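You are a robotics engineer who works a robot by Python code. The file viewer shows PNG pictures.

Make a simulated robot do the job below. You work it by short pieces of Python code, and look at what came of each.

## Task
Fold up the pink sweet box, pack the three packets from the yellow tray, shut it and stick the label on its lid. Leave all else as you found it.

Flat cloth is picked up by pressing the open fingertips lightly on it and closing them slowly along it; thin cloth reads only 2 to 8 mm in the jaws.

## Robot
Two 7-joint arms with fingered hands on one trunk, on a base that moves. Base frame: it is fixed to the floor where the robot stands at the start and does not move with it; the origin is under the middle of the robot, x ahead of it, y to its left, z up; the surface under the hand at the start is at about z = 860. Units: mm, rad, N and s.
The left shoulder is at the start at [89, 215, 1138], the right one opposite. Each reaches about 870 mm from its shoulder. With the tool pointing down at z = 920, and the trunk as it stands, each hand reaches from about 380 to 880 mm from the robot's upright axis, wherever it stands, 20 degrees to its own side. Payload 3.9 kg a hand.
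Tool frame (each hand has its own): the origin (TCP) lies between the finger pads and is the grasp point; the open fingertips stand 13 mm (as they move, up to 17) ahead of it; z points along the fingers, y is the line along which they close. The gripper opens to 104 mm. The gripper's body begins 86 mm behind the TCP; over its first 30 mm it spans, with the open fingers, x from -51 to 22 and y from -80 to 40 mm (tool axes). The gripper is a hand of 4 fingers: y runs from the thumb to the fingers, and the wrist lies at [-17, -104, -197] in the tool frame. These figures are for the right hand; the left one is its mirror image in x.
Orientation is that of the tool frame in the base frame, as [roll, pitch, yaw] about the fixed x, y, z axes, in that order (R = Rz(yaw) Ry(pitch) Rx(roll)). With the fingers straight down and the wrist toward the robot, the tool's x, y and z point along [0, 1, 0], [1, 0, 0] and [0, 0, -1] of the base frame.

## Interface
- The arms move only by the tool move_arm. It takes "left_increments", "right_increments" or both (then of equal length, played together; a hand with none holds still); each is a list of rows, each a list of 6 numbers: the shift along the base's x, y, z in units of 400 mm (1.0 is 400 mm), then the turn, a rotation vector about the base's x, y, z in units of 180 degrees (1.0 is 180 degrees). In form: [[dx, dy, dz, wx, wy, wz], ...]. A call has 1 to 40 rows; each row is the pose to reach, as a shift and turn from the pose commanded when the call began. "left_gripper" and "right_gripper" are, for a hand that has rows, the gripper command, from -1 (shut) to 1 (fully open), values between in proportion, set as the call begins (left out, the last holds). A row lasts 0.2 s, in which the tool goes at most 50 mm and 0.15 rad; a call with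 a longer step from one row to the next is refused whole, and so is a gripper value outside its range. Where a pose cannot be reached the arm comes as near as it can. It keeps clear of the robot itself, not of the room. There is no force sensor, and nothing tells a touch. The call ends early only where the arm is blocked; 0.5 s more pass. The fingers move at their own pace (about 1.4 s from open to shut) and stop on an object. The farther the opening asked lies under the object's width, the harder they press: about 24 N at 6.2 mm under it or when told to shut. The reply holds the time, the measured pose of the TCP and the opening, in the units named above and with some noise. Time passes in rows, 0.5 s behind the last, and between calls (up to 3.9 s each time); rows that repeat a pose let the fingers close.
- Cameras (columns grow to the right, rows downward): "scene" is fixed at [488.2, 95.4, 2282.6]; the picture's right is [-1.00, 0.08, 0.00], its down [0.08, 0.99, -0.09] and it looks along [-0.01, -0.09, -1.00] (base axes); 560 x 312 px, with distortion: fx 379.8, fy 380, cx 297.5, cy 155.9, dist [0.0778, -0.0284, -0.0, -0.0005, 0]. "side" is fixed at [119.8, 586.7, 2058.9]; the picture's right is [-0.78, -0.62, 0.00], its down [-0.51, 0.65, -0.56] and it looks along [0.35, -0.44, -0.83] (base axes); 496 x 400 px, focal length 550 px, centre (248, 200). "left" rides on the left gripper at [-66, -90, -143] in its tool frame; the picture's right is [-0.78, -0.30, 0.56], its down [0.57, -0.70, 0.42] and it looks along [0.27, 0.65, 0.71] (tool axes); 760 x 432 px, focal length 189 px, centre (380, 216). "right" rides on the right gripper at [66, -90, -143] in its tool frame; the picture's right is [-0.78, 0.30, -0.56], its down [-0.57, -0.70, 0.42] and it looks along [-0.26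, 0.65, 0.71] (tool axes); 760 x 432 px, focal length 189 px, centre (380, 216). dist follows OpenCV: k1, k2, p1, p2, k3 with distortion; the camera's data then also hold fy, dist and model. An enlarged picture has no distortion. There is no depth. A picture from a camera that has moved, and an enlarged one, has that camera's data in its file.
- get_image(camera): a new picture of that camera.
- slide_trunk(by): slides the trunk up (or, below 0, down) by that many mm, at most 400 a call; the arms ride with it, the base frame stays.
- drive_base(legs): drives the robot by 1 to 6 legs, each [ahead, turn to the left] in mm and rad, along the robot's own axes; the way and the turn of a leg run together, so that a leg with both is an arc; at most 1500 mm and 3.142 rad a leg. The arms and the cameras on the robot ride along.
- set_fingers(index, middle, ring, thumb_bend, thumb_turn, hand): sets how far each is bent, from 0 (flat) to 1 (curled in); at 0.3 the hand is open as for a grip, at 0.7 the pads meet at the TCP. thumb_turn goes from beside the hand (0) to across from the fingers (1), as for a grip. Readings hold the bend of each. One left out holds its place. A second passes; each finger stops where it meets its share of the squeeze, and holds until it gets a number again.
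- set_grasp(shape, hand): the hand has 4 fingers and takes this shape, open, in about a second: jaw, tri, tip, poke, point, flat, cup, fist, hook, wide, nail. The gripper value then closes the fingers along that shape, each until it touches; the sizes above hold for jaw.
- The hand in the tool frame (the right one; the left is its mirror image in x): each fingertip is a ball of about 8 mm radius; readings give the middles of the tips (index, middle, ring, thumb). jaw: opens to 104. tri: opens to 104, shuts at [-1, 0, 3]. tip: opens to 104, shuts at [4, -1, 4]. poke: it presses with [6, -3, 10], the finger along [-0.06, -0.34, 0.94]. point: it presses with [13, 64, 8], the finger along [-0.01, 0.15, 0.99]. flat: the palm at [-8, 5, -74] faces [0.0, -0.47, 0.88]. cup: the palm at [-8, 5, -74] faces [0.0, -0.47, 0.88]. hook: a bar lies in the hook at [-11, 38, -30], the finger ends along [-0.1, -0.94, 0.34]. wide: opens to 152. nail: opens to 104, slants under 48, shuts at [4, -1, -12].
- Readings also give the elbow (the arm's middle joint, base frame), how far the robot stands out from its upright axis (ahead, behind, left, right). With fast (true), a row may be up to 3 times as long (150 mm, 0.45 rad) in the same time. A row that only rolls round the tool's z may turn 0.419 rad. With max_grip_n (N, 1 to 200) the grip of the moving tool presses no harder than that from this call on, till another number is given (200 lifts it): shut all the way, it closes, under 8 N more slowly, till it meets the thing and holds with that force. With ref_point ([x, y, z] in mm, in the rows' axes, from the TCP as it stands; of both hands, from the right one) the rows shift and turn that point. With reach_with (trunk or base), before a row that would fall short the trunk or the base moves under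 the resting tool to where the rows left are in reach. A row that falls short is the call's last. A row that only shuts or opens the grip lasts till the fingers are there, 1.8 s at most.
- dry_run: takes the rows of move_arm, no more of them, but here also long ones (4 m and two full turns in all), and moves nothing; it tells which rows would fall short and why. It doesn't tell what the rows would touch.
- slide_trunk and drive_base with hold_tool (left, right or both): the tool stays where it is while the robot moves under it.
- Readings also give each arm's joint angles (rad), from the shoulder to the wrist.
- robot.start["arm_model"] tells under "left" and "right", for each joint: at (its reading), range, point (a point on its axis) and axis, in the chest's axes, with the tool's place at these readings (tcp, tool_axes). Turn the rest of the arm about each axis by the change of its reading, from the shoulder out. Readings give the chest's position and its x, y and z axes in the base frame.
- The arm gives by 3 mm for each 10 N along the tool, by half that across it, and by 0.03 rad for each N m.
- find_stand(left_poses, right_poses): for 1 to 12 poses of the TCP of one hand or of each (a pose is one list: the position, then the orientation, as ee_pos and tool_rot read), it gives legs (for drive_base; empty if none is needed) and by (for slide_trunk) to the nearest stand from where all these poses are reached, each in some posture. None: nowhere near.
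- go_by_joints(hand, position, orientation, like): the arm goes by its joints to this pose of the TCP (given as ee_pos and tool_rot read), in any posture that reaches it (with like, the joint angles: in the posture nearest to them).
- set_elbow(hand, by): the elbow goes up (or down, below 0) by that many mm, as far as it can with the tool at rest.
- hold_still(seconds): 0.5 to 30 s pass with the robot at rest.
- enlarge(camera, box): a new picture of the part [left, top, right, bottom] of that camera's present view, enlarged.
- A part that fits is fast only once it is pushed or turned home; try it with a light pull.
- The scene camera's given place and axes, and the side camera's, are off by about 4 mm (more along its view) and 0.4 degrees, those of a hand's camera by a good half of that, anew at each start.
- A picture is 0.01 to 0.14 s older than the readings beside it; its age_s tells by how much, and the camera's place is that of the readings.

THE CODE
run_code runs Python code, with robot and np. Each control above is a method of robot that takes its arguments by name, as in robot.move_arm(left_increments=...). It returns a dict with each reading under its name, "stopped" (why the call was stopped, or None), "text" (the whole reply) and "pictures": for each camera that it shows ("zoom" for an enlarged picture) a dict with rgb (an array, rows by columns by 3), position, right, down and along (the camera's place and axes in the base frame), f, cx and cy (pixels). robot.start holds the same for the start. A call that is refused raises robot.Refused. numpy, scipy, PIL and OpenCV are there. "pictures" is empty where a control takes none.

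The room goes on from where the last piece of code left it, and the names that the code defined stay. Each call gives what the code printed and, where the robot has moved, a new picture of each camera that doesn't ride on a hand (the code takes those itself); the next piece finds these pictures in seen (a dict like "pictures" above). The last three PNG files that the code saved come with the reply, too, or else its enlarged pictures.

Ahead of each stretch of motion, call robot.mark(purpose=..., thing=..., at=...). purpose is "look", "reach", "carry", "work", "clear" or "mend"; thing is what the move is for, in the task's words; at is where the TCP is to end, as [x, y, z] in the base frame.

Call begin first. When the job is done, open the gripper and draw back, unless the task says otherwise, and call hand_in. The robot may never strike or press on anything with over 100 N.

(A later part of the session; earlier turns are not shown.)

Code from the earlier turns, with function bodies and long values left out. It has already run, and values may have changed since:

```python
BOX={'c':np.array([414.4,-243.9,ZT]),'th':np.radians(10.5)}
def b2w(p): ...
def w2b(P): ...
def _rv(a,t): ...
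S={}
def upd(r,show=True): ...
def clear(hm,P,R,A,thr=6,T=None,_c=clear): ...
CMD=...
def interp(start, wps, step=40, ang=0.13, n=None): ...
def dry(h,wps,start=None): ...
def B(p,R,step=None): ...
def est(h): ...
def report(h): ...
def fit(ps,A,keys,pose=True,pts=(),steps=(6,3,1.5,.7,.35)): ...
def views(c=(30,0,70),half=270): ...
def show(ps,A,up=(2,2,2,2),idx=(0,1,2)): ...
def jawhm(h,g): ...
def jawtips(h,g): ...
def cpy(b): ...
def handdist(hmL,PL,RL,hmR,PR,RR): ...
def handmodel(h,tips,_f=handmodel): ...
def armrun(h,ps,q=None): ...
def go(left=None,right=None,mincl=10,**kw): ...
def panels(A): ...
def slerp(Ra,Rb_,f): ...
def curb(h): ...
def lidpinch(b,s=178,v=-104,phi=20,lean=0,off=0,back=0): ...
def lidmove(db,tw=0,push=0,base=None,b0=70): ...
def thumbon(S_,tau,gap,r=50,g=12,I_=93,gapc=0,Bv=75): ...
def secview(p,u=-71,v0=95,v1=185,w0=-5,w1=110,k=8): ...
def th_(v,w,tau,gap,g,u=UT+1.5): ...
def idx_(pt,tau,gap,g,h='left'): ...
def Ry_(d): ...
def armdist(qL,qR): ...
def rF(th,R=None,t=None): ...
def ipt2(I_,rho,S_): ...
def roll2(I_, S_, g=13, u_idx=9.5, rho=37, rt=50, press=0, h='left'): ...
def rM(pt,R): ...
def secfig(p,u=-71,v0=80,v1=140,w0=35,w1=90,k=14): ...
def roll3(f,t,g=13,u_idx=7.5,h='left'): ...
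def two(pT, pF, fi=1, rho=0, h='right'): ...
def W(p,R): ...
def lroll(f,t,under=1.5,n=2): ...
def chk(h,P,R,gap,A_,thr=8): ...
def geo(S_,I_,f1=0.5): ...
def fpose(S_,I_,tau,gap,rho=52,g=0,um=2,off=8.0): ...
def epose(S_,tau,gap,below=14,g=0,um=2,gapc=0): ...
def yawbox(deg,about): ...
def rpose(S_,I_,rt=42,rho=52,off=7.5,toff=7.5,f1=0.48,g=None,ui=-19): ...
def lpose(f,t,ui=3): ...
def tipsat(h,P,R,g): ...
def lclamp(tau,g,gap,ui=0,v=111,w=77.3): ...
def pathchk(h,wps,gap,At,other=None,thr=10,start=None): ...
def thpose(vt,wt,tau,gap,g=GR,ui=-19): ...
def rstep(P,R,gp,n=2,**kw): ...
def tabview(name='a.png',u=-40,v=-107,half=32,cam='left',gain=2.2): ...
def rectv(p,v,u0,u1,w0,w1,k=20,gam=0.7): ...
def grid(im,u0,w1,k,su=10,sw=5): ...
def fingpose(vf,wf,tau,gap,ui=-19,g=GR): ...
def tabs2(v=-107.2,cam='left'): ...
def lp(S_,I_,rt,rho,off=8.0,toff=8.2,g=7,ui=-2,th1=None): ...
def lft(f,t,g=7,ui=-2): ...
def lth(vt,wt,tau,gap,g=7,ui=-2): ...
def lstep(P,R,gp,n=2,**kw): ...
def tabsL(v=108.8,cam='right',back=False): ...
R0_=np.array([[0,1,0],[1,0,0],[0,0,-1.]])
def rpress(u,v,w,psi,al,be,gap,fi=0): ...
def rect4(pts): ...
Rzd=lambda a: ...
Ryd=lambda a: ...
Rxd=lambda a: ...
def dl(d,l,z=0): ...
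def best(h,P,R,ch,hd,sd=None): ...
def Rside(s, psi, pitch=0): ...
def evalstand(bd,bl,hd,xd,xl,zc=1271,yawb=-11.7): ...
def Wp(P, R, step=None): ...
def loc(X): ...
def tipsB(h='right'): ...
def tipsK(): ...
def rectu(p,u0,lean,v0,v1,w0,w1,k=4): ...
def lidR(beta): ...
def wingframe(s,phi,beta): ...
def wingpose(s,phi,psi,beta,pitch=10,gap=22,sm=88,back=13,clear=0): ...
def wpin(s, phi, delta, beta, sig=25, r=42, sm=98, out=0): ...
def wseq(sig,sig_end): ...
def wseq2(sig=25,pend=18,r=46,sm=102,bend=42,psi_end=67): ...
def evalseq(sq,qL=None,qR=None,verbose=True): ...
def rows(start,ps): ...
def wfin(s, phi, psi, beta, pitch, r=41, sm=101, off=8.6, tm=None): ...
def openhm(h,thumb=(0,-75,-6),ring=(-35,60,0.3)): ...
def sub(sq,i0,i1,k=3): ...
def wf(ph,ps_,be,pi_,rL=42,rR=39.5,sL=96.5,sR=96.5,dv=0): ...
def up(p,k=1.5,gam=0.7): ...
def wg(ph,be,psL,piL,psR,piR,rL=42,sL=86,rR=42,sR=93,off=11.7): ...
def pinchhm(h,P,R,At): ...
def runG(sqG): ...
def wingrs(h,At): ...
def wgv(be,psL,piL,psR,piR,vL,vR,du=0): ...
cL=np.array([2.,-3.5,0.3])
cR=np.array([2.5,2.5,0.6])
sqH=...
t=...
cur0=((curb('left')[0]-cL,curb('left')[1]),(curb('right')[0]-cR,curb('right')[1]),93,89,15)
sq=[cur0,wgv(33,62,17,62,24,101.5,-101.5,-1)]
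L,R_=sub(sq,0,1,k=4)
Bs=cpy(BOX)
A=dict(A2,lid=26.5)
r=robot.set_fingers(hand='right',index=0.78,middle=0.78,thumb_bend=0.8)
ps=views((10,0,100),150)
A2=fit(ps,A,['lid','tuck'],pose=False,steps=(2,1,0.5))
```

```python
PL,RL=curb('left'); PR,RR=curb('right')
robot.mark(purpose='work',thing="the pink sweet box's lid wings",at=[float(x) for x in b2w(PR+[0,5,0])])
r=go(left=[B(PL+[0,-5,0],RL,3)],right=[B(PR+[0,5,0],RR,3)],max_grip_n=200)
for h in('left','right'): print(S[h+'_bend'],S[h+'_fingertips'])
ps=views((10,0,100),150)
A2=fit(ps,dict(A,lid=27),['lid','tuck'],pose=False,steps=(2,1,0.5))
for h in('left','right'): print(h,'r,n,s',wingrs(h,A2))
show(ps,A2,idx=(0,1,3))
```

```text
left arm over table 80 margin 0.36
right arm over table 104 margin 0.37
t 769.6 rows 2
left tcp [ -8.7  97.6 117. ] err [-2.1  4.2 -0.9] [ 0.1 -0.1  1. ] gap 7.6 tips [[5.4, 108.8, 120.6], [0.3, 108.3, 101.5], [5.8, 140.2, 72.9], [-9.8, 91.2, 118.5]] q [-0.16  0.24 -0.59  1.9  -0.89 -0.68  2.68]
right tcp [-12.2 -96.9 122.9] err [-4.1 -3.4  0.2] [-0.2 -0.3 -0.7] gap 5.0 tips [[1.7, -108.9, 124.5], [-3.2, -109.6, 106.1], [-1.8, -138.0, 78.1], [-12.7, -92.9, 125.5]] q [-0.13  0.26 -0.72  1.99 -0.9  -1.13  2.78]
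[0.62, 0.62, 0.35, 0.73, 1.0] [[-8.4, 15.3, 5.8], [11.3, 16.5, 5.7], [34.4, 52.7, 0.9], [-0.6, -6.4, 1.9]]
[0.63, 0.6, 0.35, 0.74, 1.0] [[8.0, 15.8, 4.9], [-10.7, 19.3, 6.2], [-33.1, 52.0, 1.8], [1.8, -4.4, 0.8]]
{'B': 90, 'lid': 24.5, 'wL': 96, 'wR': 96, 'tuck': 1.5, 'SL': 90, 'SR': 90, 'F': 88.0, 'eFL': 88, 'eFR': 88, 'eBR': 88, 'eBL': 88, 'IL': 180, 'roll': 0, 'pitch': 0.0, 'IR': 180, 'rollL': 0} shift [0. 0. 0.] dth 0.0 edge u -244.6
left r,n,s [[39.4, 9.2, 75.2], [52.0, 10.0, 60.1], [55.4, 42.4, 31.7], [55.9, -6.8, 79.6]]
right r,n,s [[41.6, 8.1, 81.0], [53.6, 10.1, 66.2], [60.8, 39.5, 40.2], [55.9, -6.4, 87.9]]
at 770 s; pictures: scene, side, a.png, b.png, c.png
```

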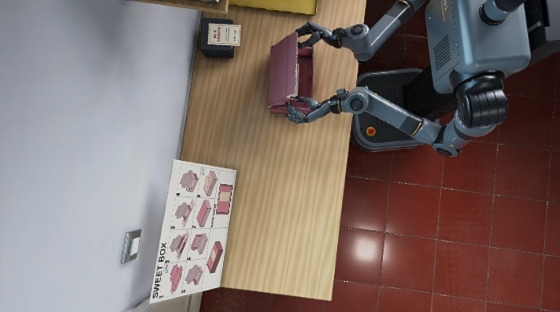

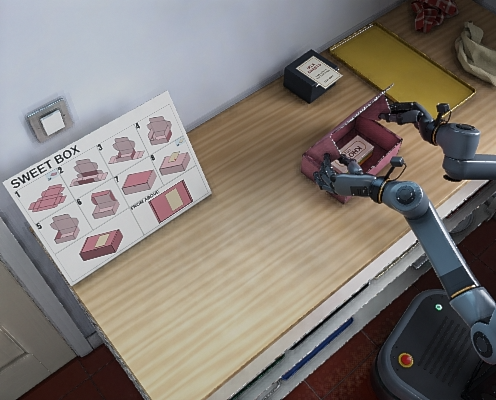

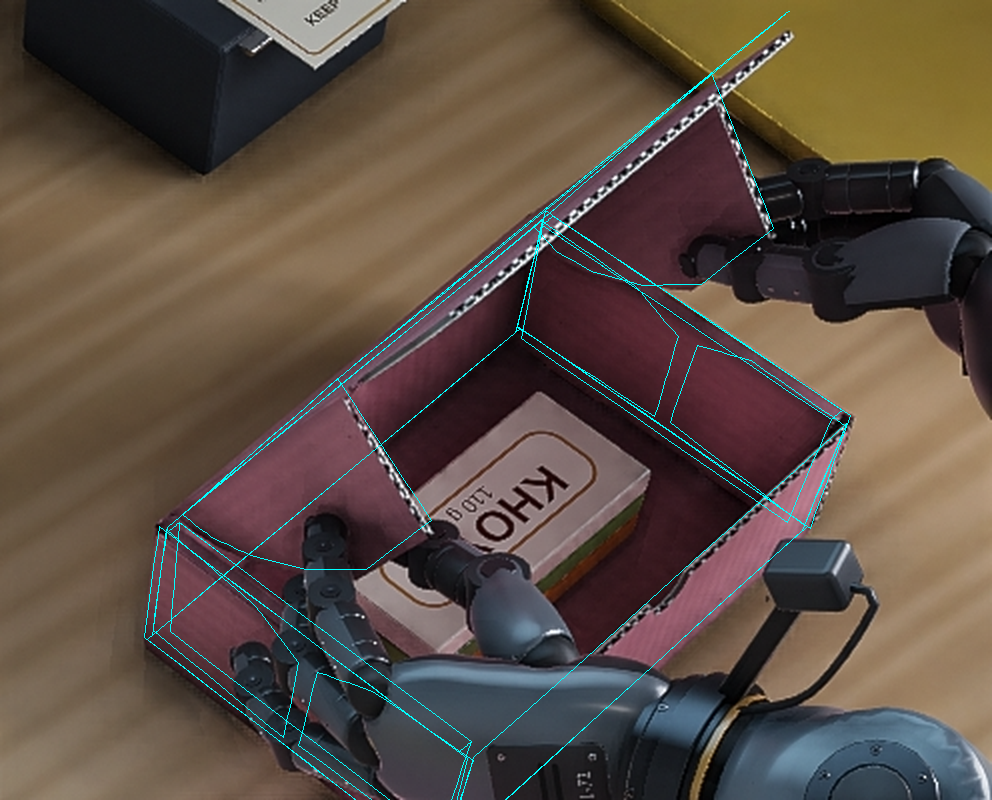

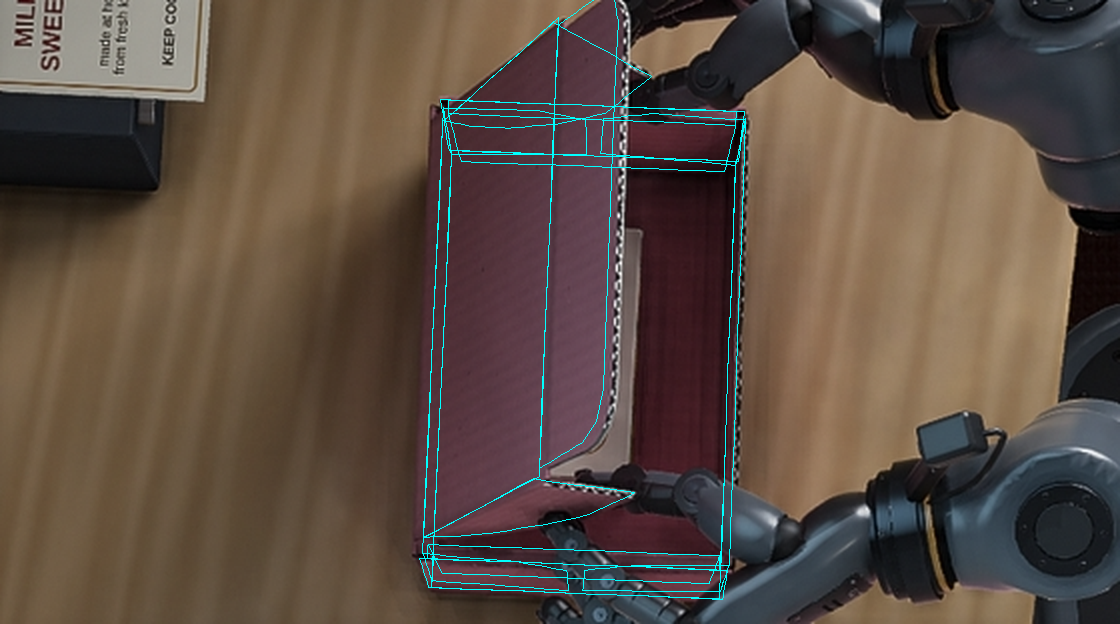

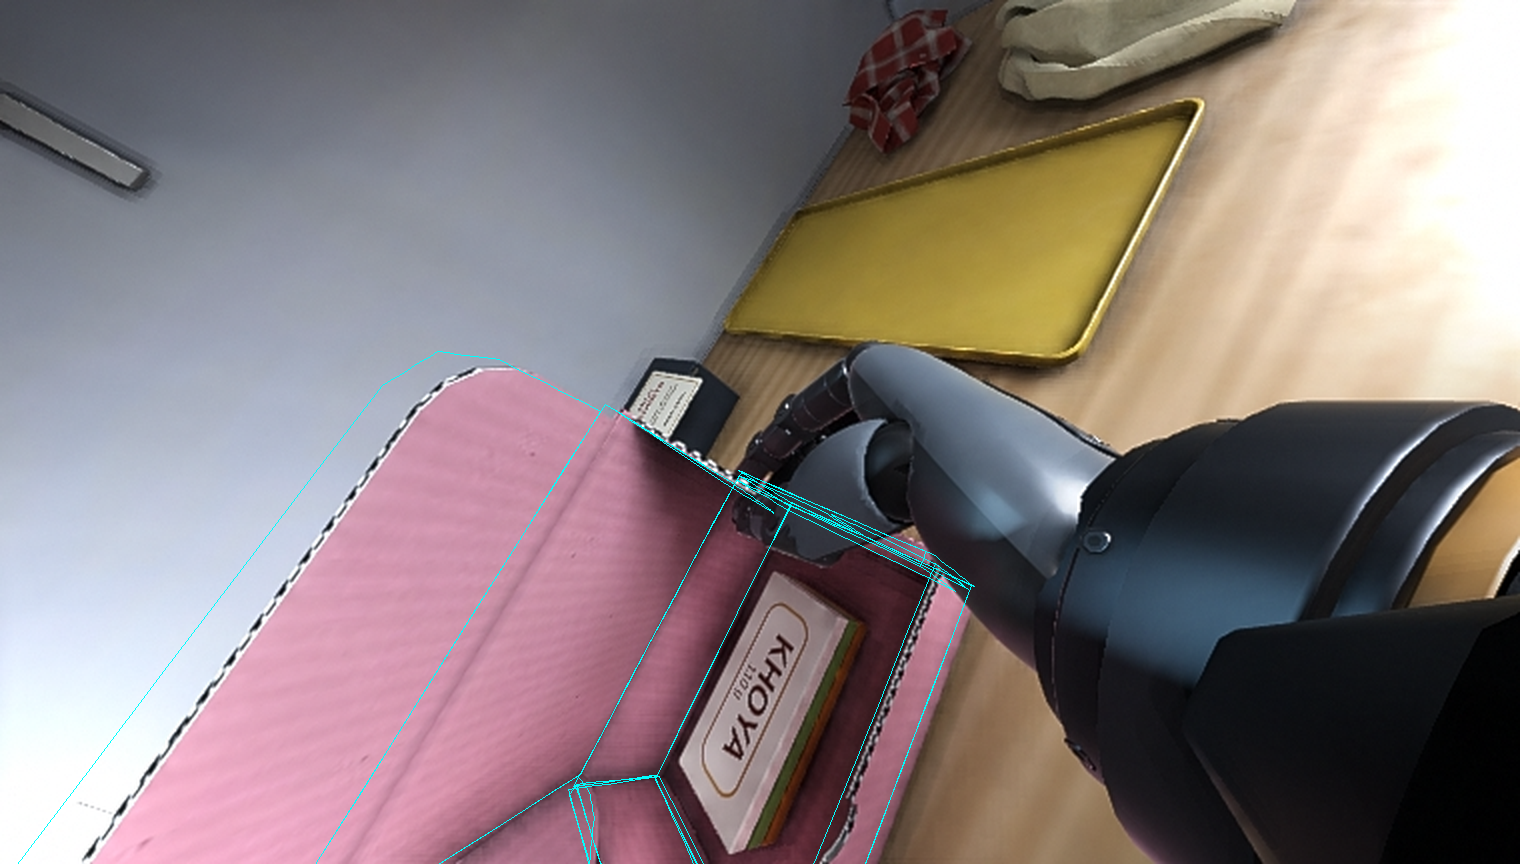

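```python
A2=fit(ps,dict(A,lid=31,B=87,tuck=-1),['lid','B'],pose=False,steps=(1.5,1,0.5)); A=dict(A2)
for h in('left','right'): print(h,'r,n,s',wingrs(h,A2))
Hn=np.array([73.5+67.5*np.cos(np.radians(A['B']))+1,0,69.5])
PL,RL=curb('left'); PR,RR=curb('right')
def tilt(P,R,db,dp,dpsi,s,du=0,dv=0,ref=(0,5,4)):
    c=P+R@np.array(ref,float); c2=Hn+Ryd(-db)@(c-Hn)+[du,dv,0]
    R2=Ryd(-dp)@R
    if dpsi: R2=_rv(lidR(A['lid']+A['B']-90+db)@np.array([0,0,1.]),np.radians(s*dpsi))@R2
    return c2-R2@np.array(ref,float),R2
for dpL,dpR,dpsi in ((9,10,0),(9,10,-5),(6,7,0),(12,12,-8)):
    L=[B(*tilt(PL,RL,14*f,dpL*f,dpsi*f,1,du=-2*f)) for f in (.25,.5,.75,1)]; R_=[B(*tilt(PR,RR,14*f,dpR*f,dpsi*f,-1,du=-2.5*f)) for f in (.25,.5,.75,1)]
    oL,qL=armrun('left',L); oR,qR=armrun('right',R_)
    t=robot.dry_run(left_increments=rows(CMD['left'],L),right_increments=rows(CMD['right'],R_))['text']
    print(dpL,dpR,dpsi,w2b(L[-1][0]).round(),w2b(R_[-1][0]).round(),oL[-1],oR[-1],qL.round(2),qR.round(2),armdist(qL,qR),t[:100])
show(ps,A,idx=(0,1,3))
```

```text
{'B': 87.0, 'lid': 30.5, 'wL': 96, 'wR': 96, 'tuck': -1, 'SL': 90, 'SR': 90, 'F': 88.0, 'eFL': 88, 'eFR': 88, 'eBR': 88, 'eBL': 88, 'IL': 180, 'roll': 0, 'pitch': 0.0, 'IR': 180, 'rollL': 0} shift [0. 0. 0.] dth 0.0 edge u -244.6
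left r,n,s [[38.5, 9.1, 78.9], [51.8, 10.0, 64.5], [56.7, 42.6, 36.5], [54.8, -6.9, 84.1]]
right r,n,s [[40.4, 8.0, 84.8], [53.1, 10.0, 70.7], [61.6, 39.6, 45.2], [54.3, -6.6, 92.3]]
9 10 0 [-18.  93.  96.] [-21. -94. 101.] (42, np.float64(0.0), 19) (40, np.float64(0.04), 0) [-0.44 -0.4  -0.29  1.75 -0.95 -0.04  2.13] [-0.4  -0.06 -0.51  1.82 -1.44 -0.63  2.96] 51 every row is in reach
left fingertips at the last pose, as now bent (base frame): [[479.0, -208.0, 9
9 10 -5 [-18.  94.  96.] [-21. -94. 101.] (34, np.float64(0.09), 0) (41, np.float64(0.14), 0) [-0.41 -0.31 -0.28  1.76 -1.01 -0.02  2.22] [-0.42 -0.06 -0.48  1.85 -1.41 -0.54  2.86] 82 every row is in reach
left fingertips at the last pose, as now bent (base frame): [[480.0, -209.0, 9
6 7 0 [-18.  93.  97.] [-21. -94. 101.] (38, np.float64(0.1), 0) (55, np.float64(0.18), 0) [-0.41 -0.31 -0.31  1.77 -1.18 -0.13  2.45] [-0.41 -0.09 -0.52  1.85 -1.34 -0.65  2.82] 57 every row is in reach
left fingertips at the last pose, as now bent (base frame): [[480.0, -208.0, 9
12 12 -8 [-18.  94.  96.] [-21. -94. 100.] (28, np.float64(0.11), 0) (33, np.float64(0.1), 0) [-0.39 -0.29 -0.26  1.74 -0.9   0.05  2.1 ] [-0.42 -0.03 -0.46  1.84 -1.47 -0.49  2.91] 102 left hand would fall short: row 4 (row 4: the arm would meet the robot's body; short by 6.0 mm and 0
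at 770 s; pictures: scene, side, a.png, b.png, c.png
```

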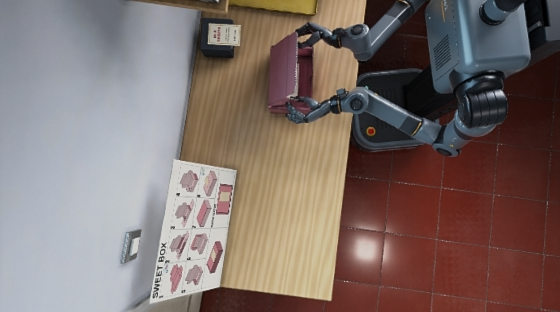

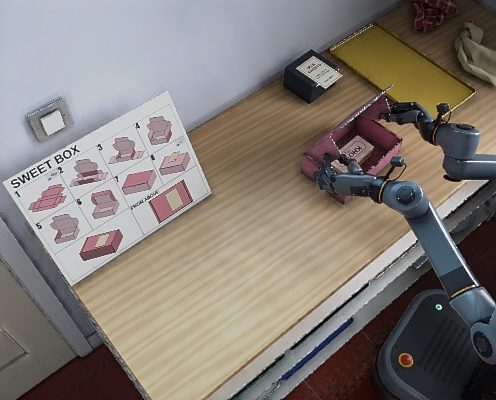

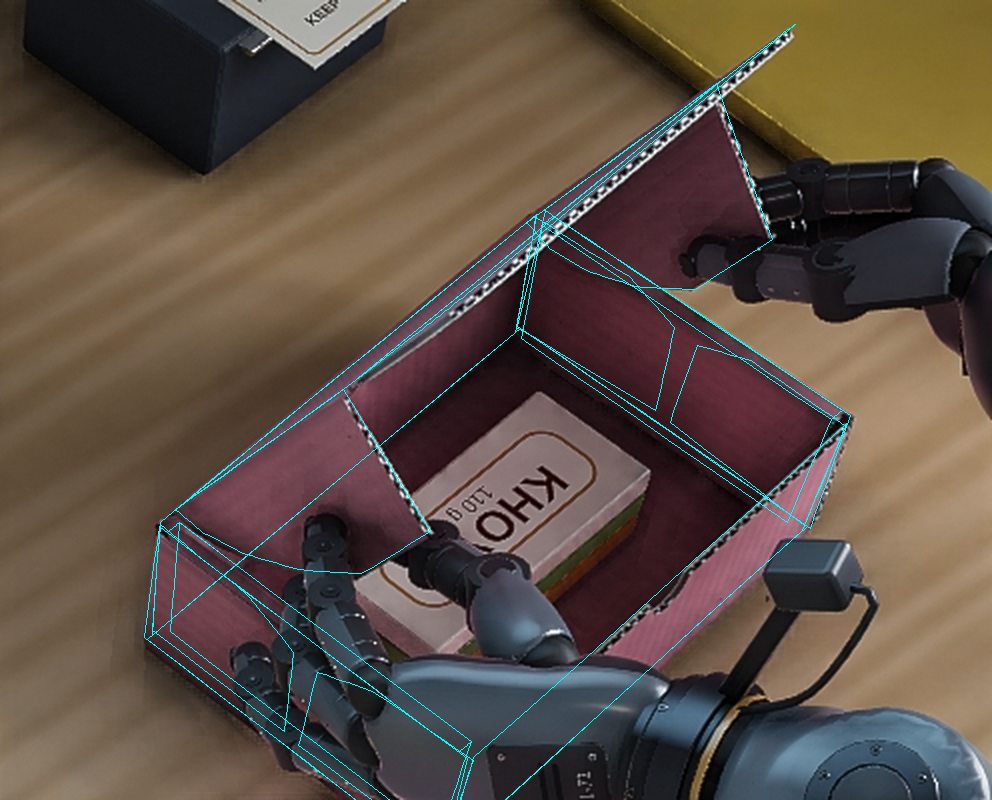

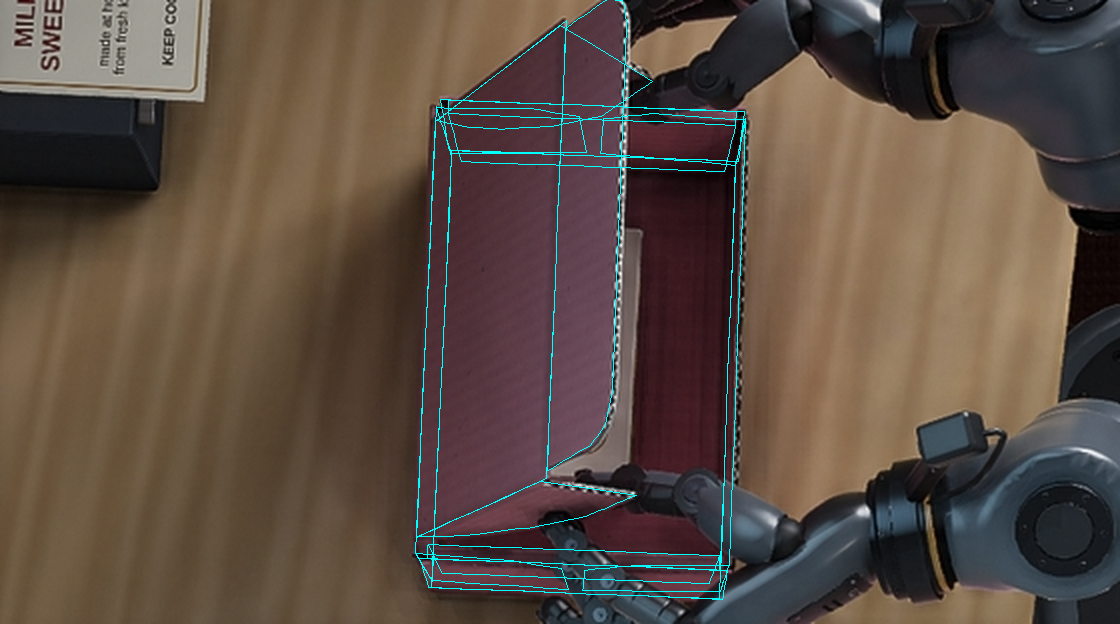

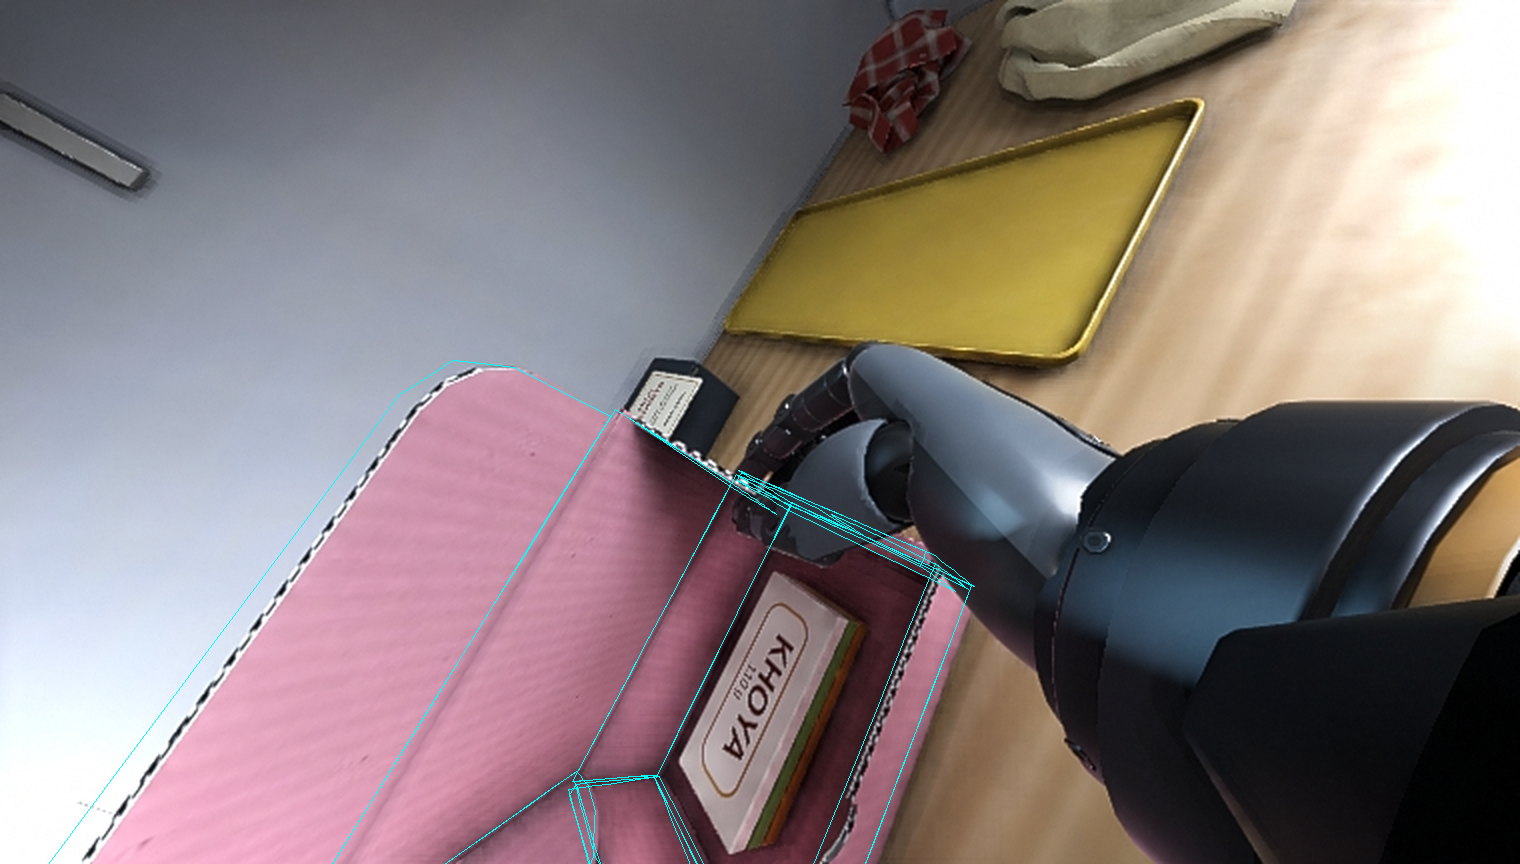

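```python
L=[B(*tilt(PL,RL,14*f,5*f,0,1,du=-2.5*f)) for f in (.25,.5,.75,1)]; R_=[B(*tilt(PR,RR,14*f,7*f,0,-1,du=-2.5*f)) for f in (.25,.5,.75,1)]
robot.mark(purpose='work',thing="the pink sweet box's lid",at=[float(x) for x in R_[-1][0]])
r=go(left=L,right=R_,ang=0.15)
for h in('left','right'): print(S[h+'_bend'],S[h+'_fingertips'])
ps=views((5,0,95),150)
A2=fit(ps,dict(A,lid=42,B=88),['lid','B'],pose=False,steps=(1.5,1,0.5))
for h in('left','right'): print(h,'r,n,s',wingrs(h,A2))
show(ps,A2,idx=(0,1,3))
```

```text
left arm over table 43 margin 0.15
right arm over table 55 margin 0.18
t 770.9 rows 4
left tcp [-19.   96.9  98.5] err [-0.8  3.4  1.6] [-0.1 -0.3  1. ] gap 7.2 tips [[-5.2, 108.1, 103.4], [-8.7, 108.2, 84.5], [-0.5, 139.3, 55.9], [-19.7, 91.4, 98.9]] q [-0.24  0.2  -0.53  1.8  -1.21 -0.51  2.97]
right tcp [-23.5 -96.3 101.9] err [-2.7 -2.7  0.9] [ 0.2 -0.5 -0.4] gap 5.2 tips [[-9.6, -109.0, 104.7], [-11.7, -111.4, 85.8], [-7.3, -137.0, 58.6], [-23.1, -94.2, 103.9]] q [-0.25  0.21 -0.68  1.88 -1.19 -0.92  2.98]
[0.61, 0.62, 0.35, 0.73, 1.0] [[-8.4, 15.3, 5.8], [10.7, 17.0, 5.2], [34.4, 52.7, 0.9], [0.2, -5.2, 2.0]]
[0.61, 0.59, 0.35, 0.75, 1.0] [[7.7, 16.8, 4.8], [-10.7, 22.0, 5.5], [-33.1, 52.0, 1.8], [1.8, -2.0, 1.0]]
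{'B': 87.5, 'lid': 42.5, 'wL': 96, 'wR': 96, 'tuck': -1, 'SL': 90, 'SR': 90, 'F': 88.0, 'eFL': 88, 'eFR': 88, 'eBR': 88, 'eBL': 88, 'IL': 180, 'roll': 0, 'pitch': 0.0, 'IR': 180, 'rollL': 0} shift [0. 0. 0.] dth 0.0 edge u -244.6
left r,n,s [[39.8, 7.4, 78.9], [54.5, 9.1, 66.7], [63.3, 41.3, 39.5], [55.4, -7.7, 84.8]]
right r,n,s [[41.7, 8.3, 83.0], [55.1, 12.1, 70.0], [66.5, 39.0, 46.2], [53.9, -5.3, 91.1]]
at 771 s; pictures: scene, side, a.png, b.png, c.png
```

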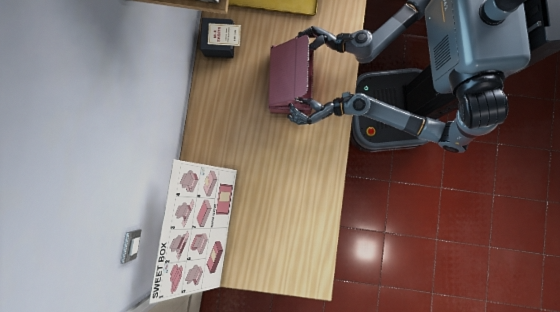

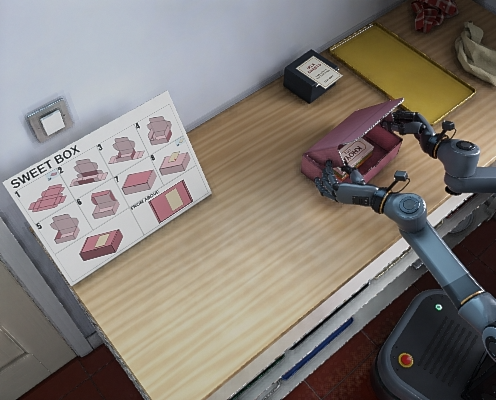

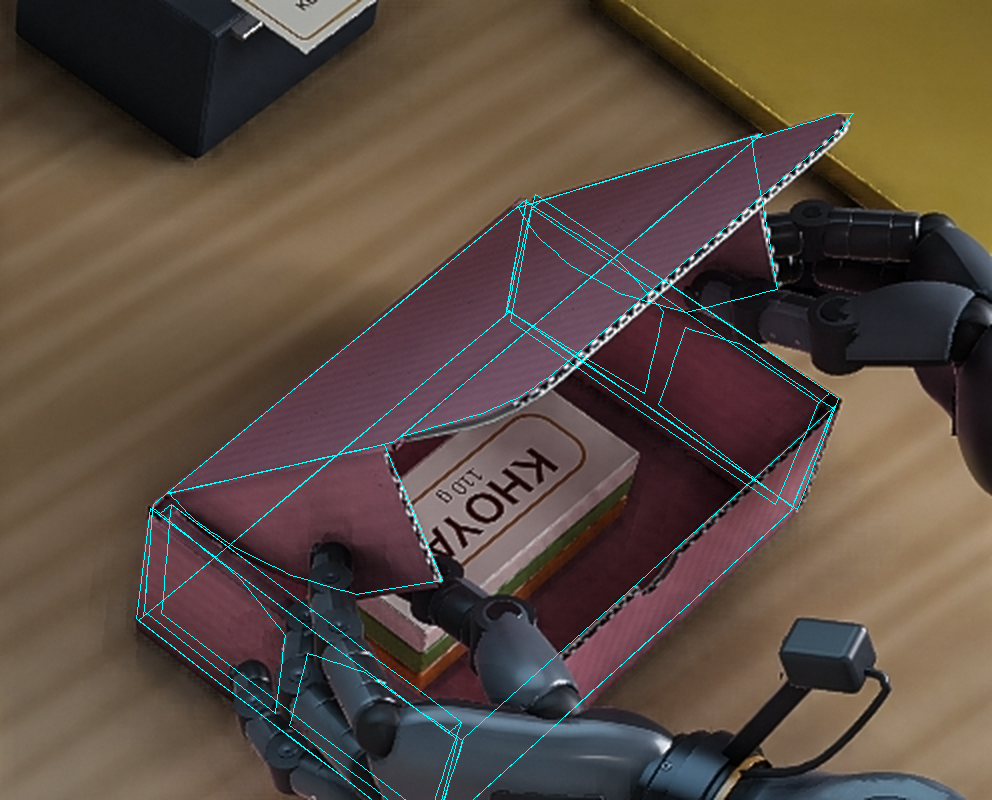

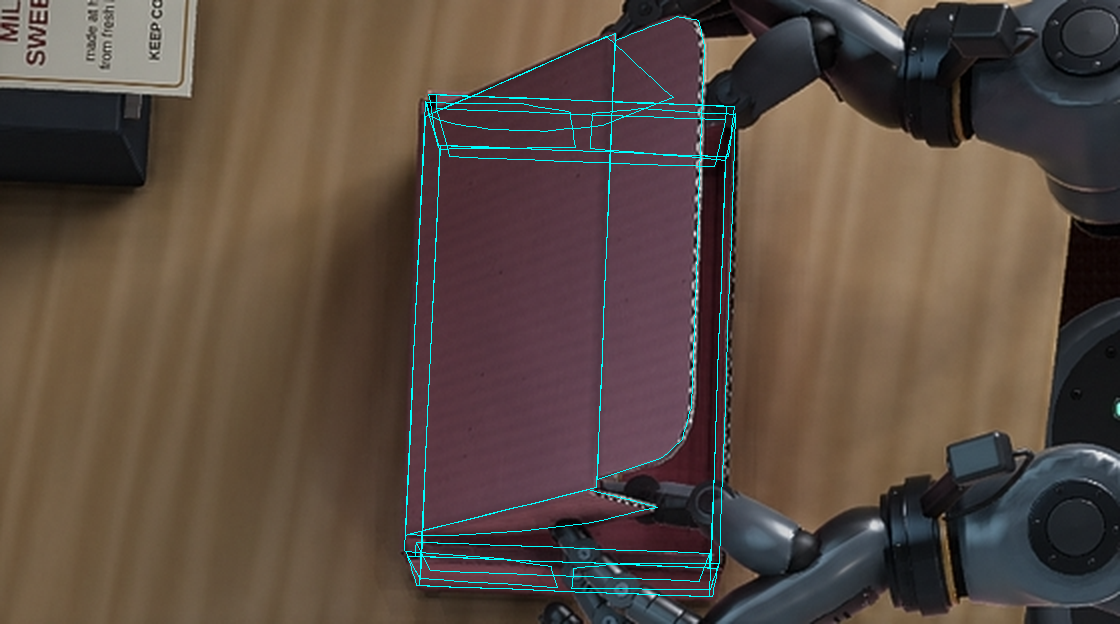

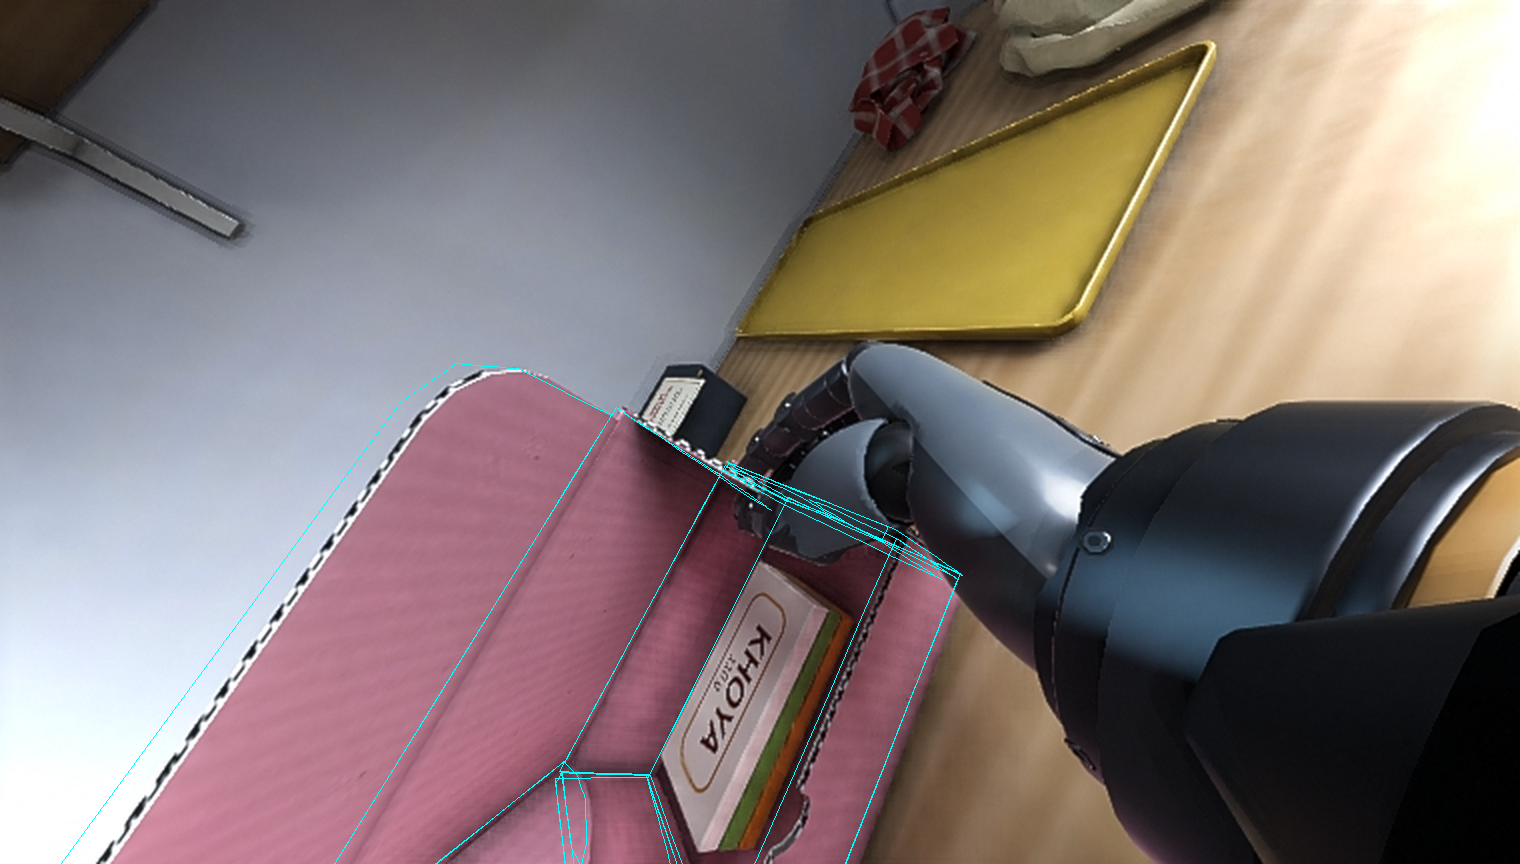

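```python
A=dict(A2)
def lidE(At):
    M,_=panels(At)['lid']; return (M@np.array([285.,0,0,1]))[:3],(M@np.array([141.,0,0,1]))[:3]
E_,H_=lidE(A); print(E_,H_)
def tdir(a): a=np.radians(a); return np.array([-np.sin(a),0,np.cos(a)]),np.array([np.cos(a),0,np.sin(a)])
def tuckpose(E,absang,d,pitch=0,gap=53,v=0,off=11.3):
    t,n=tdir(absang); c=E+t*d+n*off; c[1]=v
    R=Ryd(-pitch)@R0_
    return c-R@jawtips('right',gap)[3],R
PR,RR=curb('right')
T0=tuckpose(E_,40,54,5,off=19)
print(T0[0])
out=[B(PR+[-42,-8,12],RR),B((-72,-128,185),slerp(RR,T0[1],0.45)),B((-48,-80,262),slerp(RR,T0[1],0.85)),B(T0[0]+[4,-10,22],T0[1]),B(*T0)]
hLnow=handmodel('left',np.array(S['left_fingertips']))
oth=(hLnow,w2b(est('left')),curb('left')[1])
pathchk('right',out[:2],88,A,other=oth,thr=16)
pathchk('right',out[2:],70,A,other=oth,thr=16,start=out[1])
o,q=armrun('right',interp(CMD['right'],out)); print(o,q.round(2))
print(dry('right',out)[:200])
for ab,d in ((40,54),(60,51),(80,47),(100,43),(120,40),(137,39),(152,39)):
    P,R=tuckpose(E_,ab,d,5); At=dict(A,tuck=ab-40)
    oo,q=armrun('right',[B(P,R)],q)
    print(ab,P.round(0),chk('right',P,R,53,At,14),oo,{k:round(v,1) for k,v in clear(*oth,At,14).items() if 'tuck' in k},handdist(*oth,jawhm('right',53),P,R))
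```

```text
[-16.12   0.   178.75] [76.44  0.   68.44]
[ -1.56   0.   237.95]
0 [-42. -98. 107.] {'ring3-SR': 15.3} (122, 'wrist', 'wrist')
1 [ -63. -102.  113.] {} (130, 'wrist', 'wrist')
2 [ -64. -105.  123.] {} (142, 'th3', 'th1')
3 [ -65. -109.  134.] {} (148, 'th3', 'th1')
4 [ -67. -113.  144.] {} (154, 'th3', 'ring')
5 [ -68. -117.  154.] {} (159, 'th3', 'ring')
6 [ -69. -120.  164.] {} (165, 'th3', 'ring')
7 [ -71. -124.  175.] {} (171, 'th3', 'cam')
8 [ -72. -128.  185.] {} (175, 'th3', 'cam')
0 [ -68. -120.  198.] {} (177, 'th3', 'cam')
1 [ -64. -112.  211.] {} (173, 'th3', 'cam')
2 [ -60. -104.  224.] {} (170, 'th3', 'cam')
3 [-56. -96. 236.] {} (168, 'th3', 'cam')
4 [-52. -88. 249.] {} (167, 'th3', 'cam')
5 [-48. -80. 262.] {} (168, 'th3', 'cam')
6 [-31. -57. 261.] {} (159, 'th3', 'cam')
7 [-14. -33. 261.] {} (153, 'th3', 'cam')
8 [  2. -10. 260.] {} (151, 'th3', 'cam')
9 [ -2.   0. 238.] {'th2-tuck': 15.0, 'th3-tuck': 2.3} (135, 'th2', 'cam')
[(60, np.float64(0.13), 0), (115, np.float64(0.15), 0), (133, np.float64(0.38), 0), (129, np.float64(0.38), 0), (151, np.float64(0.3), 0), (172, np.float64(0.23), 0), (184, np.float64(0.17), 0), (207, np.float64(0.11), 0), (231, np.float64(0.06), 0), (238, np.float64(0.06), 0), (261, np.float64(0.07), 0), (260, np.float64(0.1), 0), (254, np.float64(0.14), 0), (219, np.float64(0.19), 0), (181, np.float64(0.12), 0), (189, np.float64(0.11), 0), (199, np.float64(0.11), 0), (147, np.float64(0.11), 0), (196, np.float64(0.15), 0)] [ 0.58 -0.1  -0.53  1.88 -0.32 -1.86  0.69]
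every row is in reach
right fingertips at the last pose, as now bent (base frame): [[487.0, -308.0, 1095.0], [490.0, -327.0, 1095.0], [516.0, -354.0, 1101.0], [467.0, -311.0, 1097.0]]
40 [ -7.   0. 233.] {'th2-tuck': 10.7, 'th3-tuck': 2.2} [(191, np.float64(0.14), 0)] {} (133, 'th1', 'th3')
60 [-20.   0. 220.] {'th3-tuck': 1.9} [(180, np.float64(0.15), 0)] {} (119, 'cam', 'th1')
80 [-26.   0. 204.] {'th3-tuck': 1.6} [(169, np.float64(0.18), 0)] {} (108, 'cam', 'cam')
100 [-26.   0. 188.] {'th3-tuck': 1.3} [(160, np.float64(0.22), 0)] {} (94, 'cam', 'cam')
120 [-22.   0. 174.] {'index3-lid': 9.9, 'middle3-lid': 9.6, 'ring3-lid': 11.8, 'th3-tuck': 1.2} [(153, np.float64(0.26), 0)] {} (84, 'cam', 'cam')
137 [-16.   0. 164.] {'index3-lid': 7.2, 'middle3-lid': 6.9, 'ring3-lid': 9.1, 'th3-tuck': 1.2} [(149, np.float64(0.29), 0)] {'th1-tuck': 12.8} (77, 'cam', 'cam')
152 [-10.   0. 155.] {'index3-lid': 6.9, 'middle3-lid': 6.6, 'ring3-lid': 8.8, 'th3-tuck': 1.3} [(146, np.float64(0.31), 0)] {'th1-tuck': 13.9, 'th2-tuck': 12.0} (74, 'cam', 'cam')
at 771 s; pictures: scene, side
```

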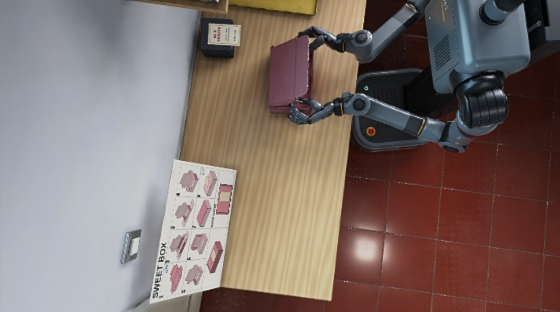

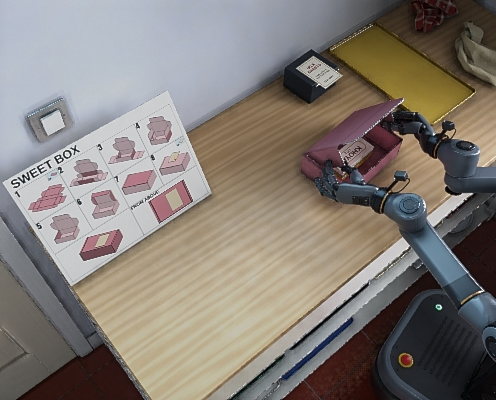

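```python
T0=tuckpose(E_,40,54,9,off=19)
out=[B(PR+[-42,-16,14],RR),B((-66,-135,185),slerp(RR,T0[1],0.42)),B((-40,-85,258),slerp(RR,T0[1],0.82)),B(T0[0]+[6,-14,18],T0[1]),B(*T0)]
pathchk('right',out,53,A,other=oth,thr=16)
robot.mark(purpose='work',thing="the pink sweet box's left lid wing",at=[float(x) for x in CMD['left'][0]])
r=robot.set_fingers(hand='left',index=0.8,middle=0.8); upd(r,False)
print(S['left_bend'],S['left_fingertips']); report('left')
robot.mark(purpose='reach',thing="the pink sweet box's tuck flap",at=[float(x) for x in out[-1][0]])
r=go(right=[CMD['right']],rg=86)
report('left'); print(S['left_bend'],S['left_fingertips'])
ps=views((5,0,105),160)
Bs=cpy(BOX)
A2=fit(ps,dict(A,wR=90,wL=93),['lid','B'],pose=True,steps=(1.5,1,0.5))
print('r,n,s',wingrs('left',A2))
show(ps,A2,idx=(0,1,3))
```

```text
0 [ -42. -102.  108.] {'ring3-eFR': 5.9, 'middle3-SR': 14.7, 'ring3-SR': 4.1, 'middle3-stR': 14.7, 'ring3-stR': 4.1, 'ring3-IR': 11.1} (126, 'wrist', 'wrist')
1 [ -63. -110.  115.] {'ring3-SR': 13.0, 'ring3-stR': 13.0} (138, 'wrist', 'wrist')
2 [ -63. -114.  127.] {} (154, 'wrist', 'wrist')
3 [ -64. -118.  138.] {} (169, 'th3', 'th1')
4 [ -64. -122.  150.] {} (176, 'th3', 'th1')
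5 [ -65. -127.  162.] {} (184, 'th3', 'th1')
6 [ -65. -131.  173.] {} (190, 'th2', 'cam')
7 [ -66. -135.  185.] {} (194, 'th2', 'cam')
8 [ -62. -127.  197.] {} (189, 'th2', 'cam')
9 [ -57. -118.  209.] {} (185, 'th2', 'cam')
10 [ -53. -110.  222.] {} (182, 'th2', 'cam')
11 [ -49. -102.  234.] {'th3-tuck': 15.6} (179, 'th2', 'cam')
12 [-44. -93. 246.] {'th3-tuck': 12.3} (178, 'th2', 'cam')
13 [-40. -85. 258.] {} (178, 'th2', 'cam')
14 [-25. -61. 258.] {'th3-tuck': 11.3} (168, 'th2', 'cam')
15 [-11. -38. 258.] {'th3-tuck': 14.9} (160, 'th2', 'cam')
16 [  4. -14. 258.] {} (156, 'th2', 'cam')
17 [ -2.  -0. 240.] {'th2-tuck': 15.3, 'th3-tuck': 9.0} (137, 'th1', 'cam')
[0.63, 0.65, 0.35, 0.73, 1.0] [[-8.3, 13.3, 4.3], [10.8, 15.0, 3.6], [34.4, 52.7, 0.9], [-1.1, -6.2, 1.7]]
left tcp [-19.5  97.5  97.1] err [-1.4  4.1  0.2] [ 0.  -0.1  0.9] gap 6.5 tips [[-8.0, 107.7, 102.3], [-11.6, 107.9, 83.5], [-1.2, 140.0, 54.4], [-20.7, 91.4, 99.0]] q [-0.24  0.2  -0.54  1.8  -1.21 -0.51  2.96]
right arm over table 54 margin 0.14
t 773.7 rows 1
right tcp [-23.9 -93.5  98.1] err [-3.2  0.  -2.9] [0.3 0.1 0. ] gap 85.3 tips [[6.4, -136.0, 96.4], [0.3, -134.9, 74.9], [-6.8, -140.6, 52.4], [-45.5, -48.0, 109.0]] q [-0.25  0.21 -0.68  1.88 -1.18 -0.92  2.97]
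left tcp [-18.4  95.8  97.6] err [-0.3  2.3  0.7] [ 0.1 -0.3  0.4] gap 2.6 tips [[-8.9, 103.9, 103.2], [-11.9, 104.7, 84.3], [0.5, 138.2, 55.0], [-19.1, 90.5, 98.6]] q [-0.24  0.2  -0.53  1.8  -1.21 -0.5   2.97]
[0.67, 0.66, 0.35, 0.73, 1.0] [[-8.1, 10.6, 3.4], [10.9, 13.0, 3.0], [34.4, 52.7, 0.9], [-0.5, -5.1, 1.9]]
{'B': 87.5, 'lid': 42.5, 'wL': 93, 'wR': 90, 'tuck': -1, 'SL': 90, 'SR': 90, 'F': 88.0, 'eFL': 88, 'eFR': 88, 'eBR': 88, 'eBL': 88, 'IL': 180, 'roll': 0, 'pitch': 0.0, 'IR': 180, 'rollL': 0} shift [-3.6 -8.3  0. ] dth -1.68 edge u -241.7
r,n,s [[42.0, 9.6, 81.0], [56.4, 11.1, 68.5], [64.8, 45.4, 38.7], [53.2, -3.5, 83.8]]
at 774 s; pictures: scene, side, a.png, b.png, c.png
```

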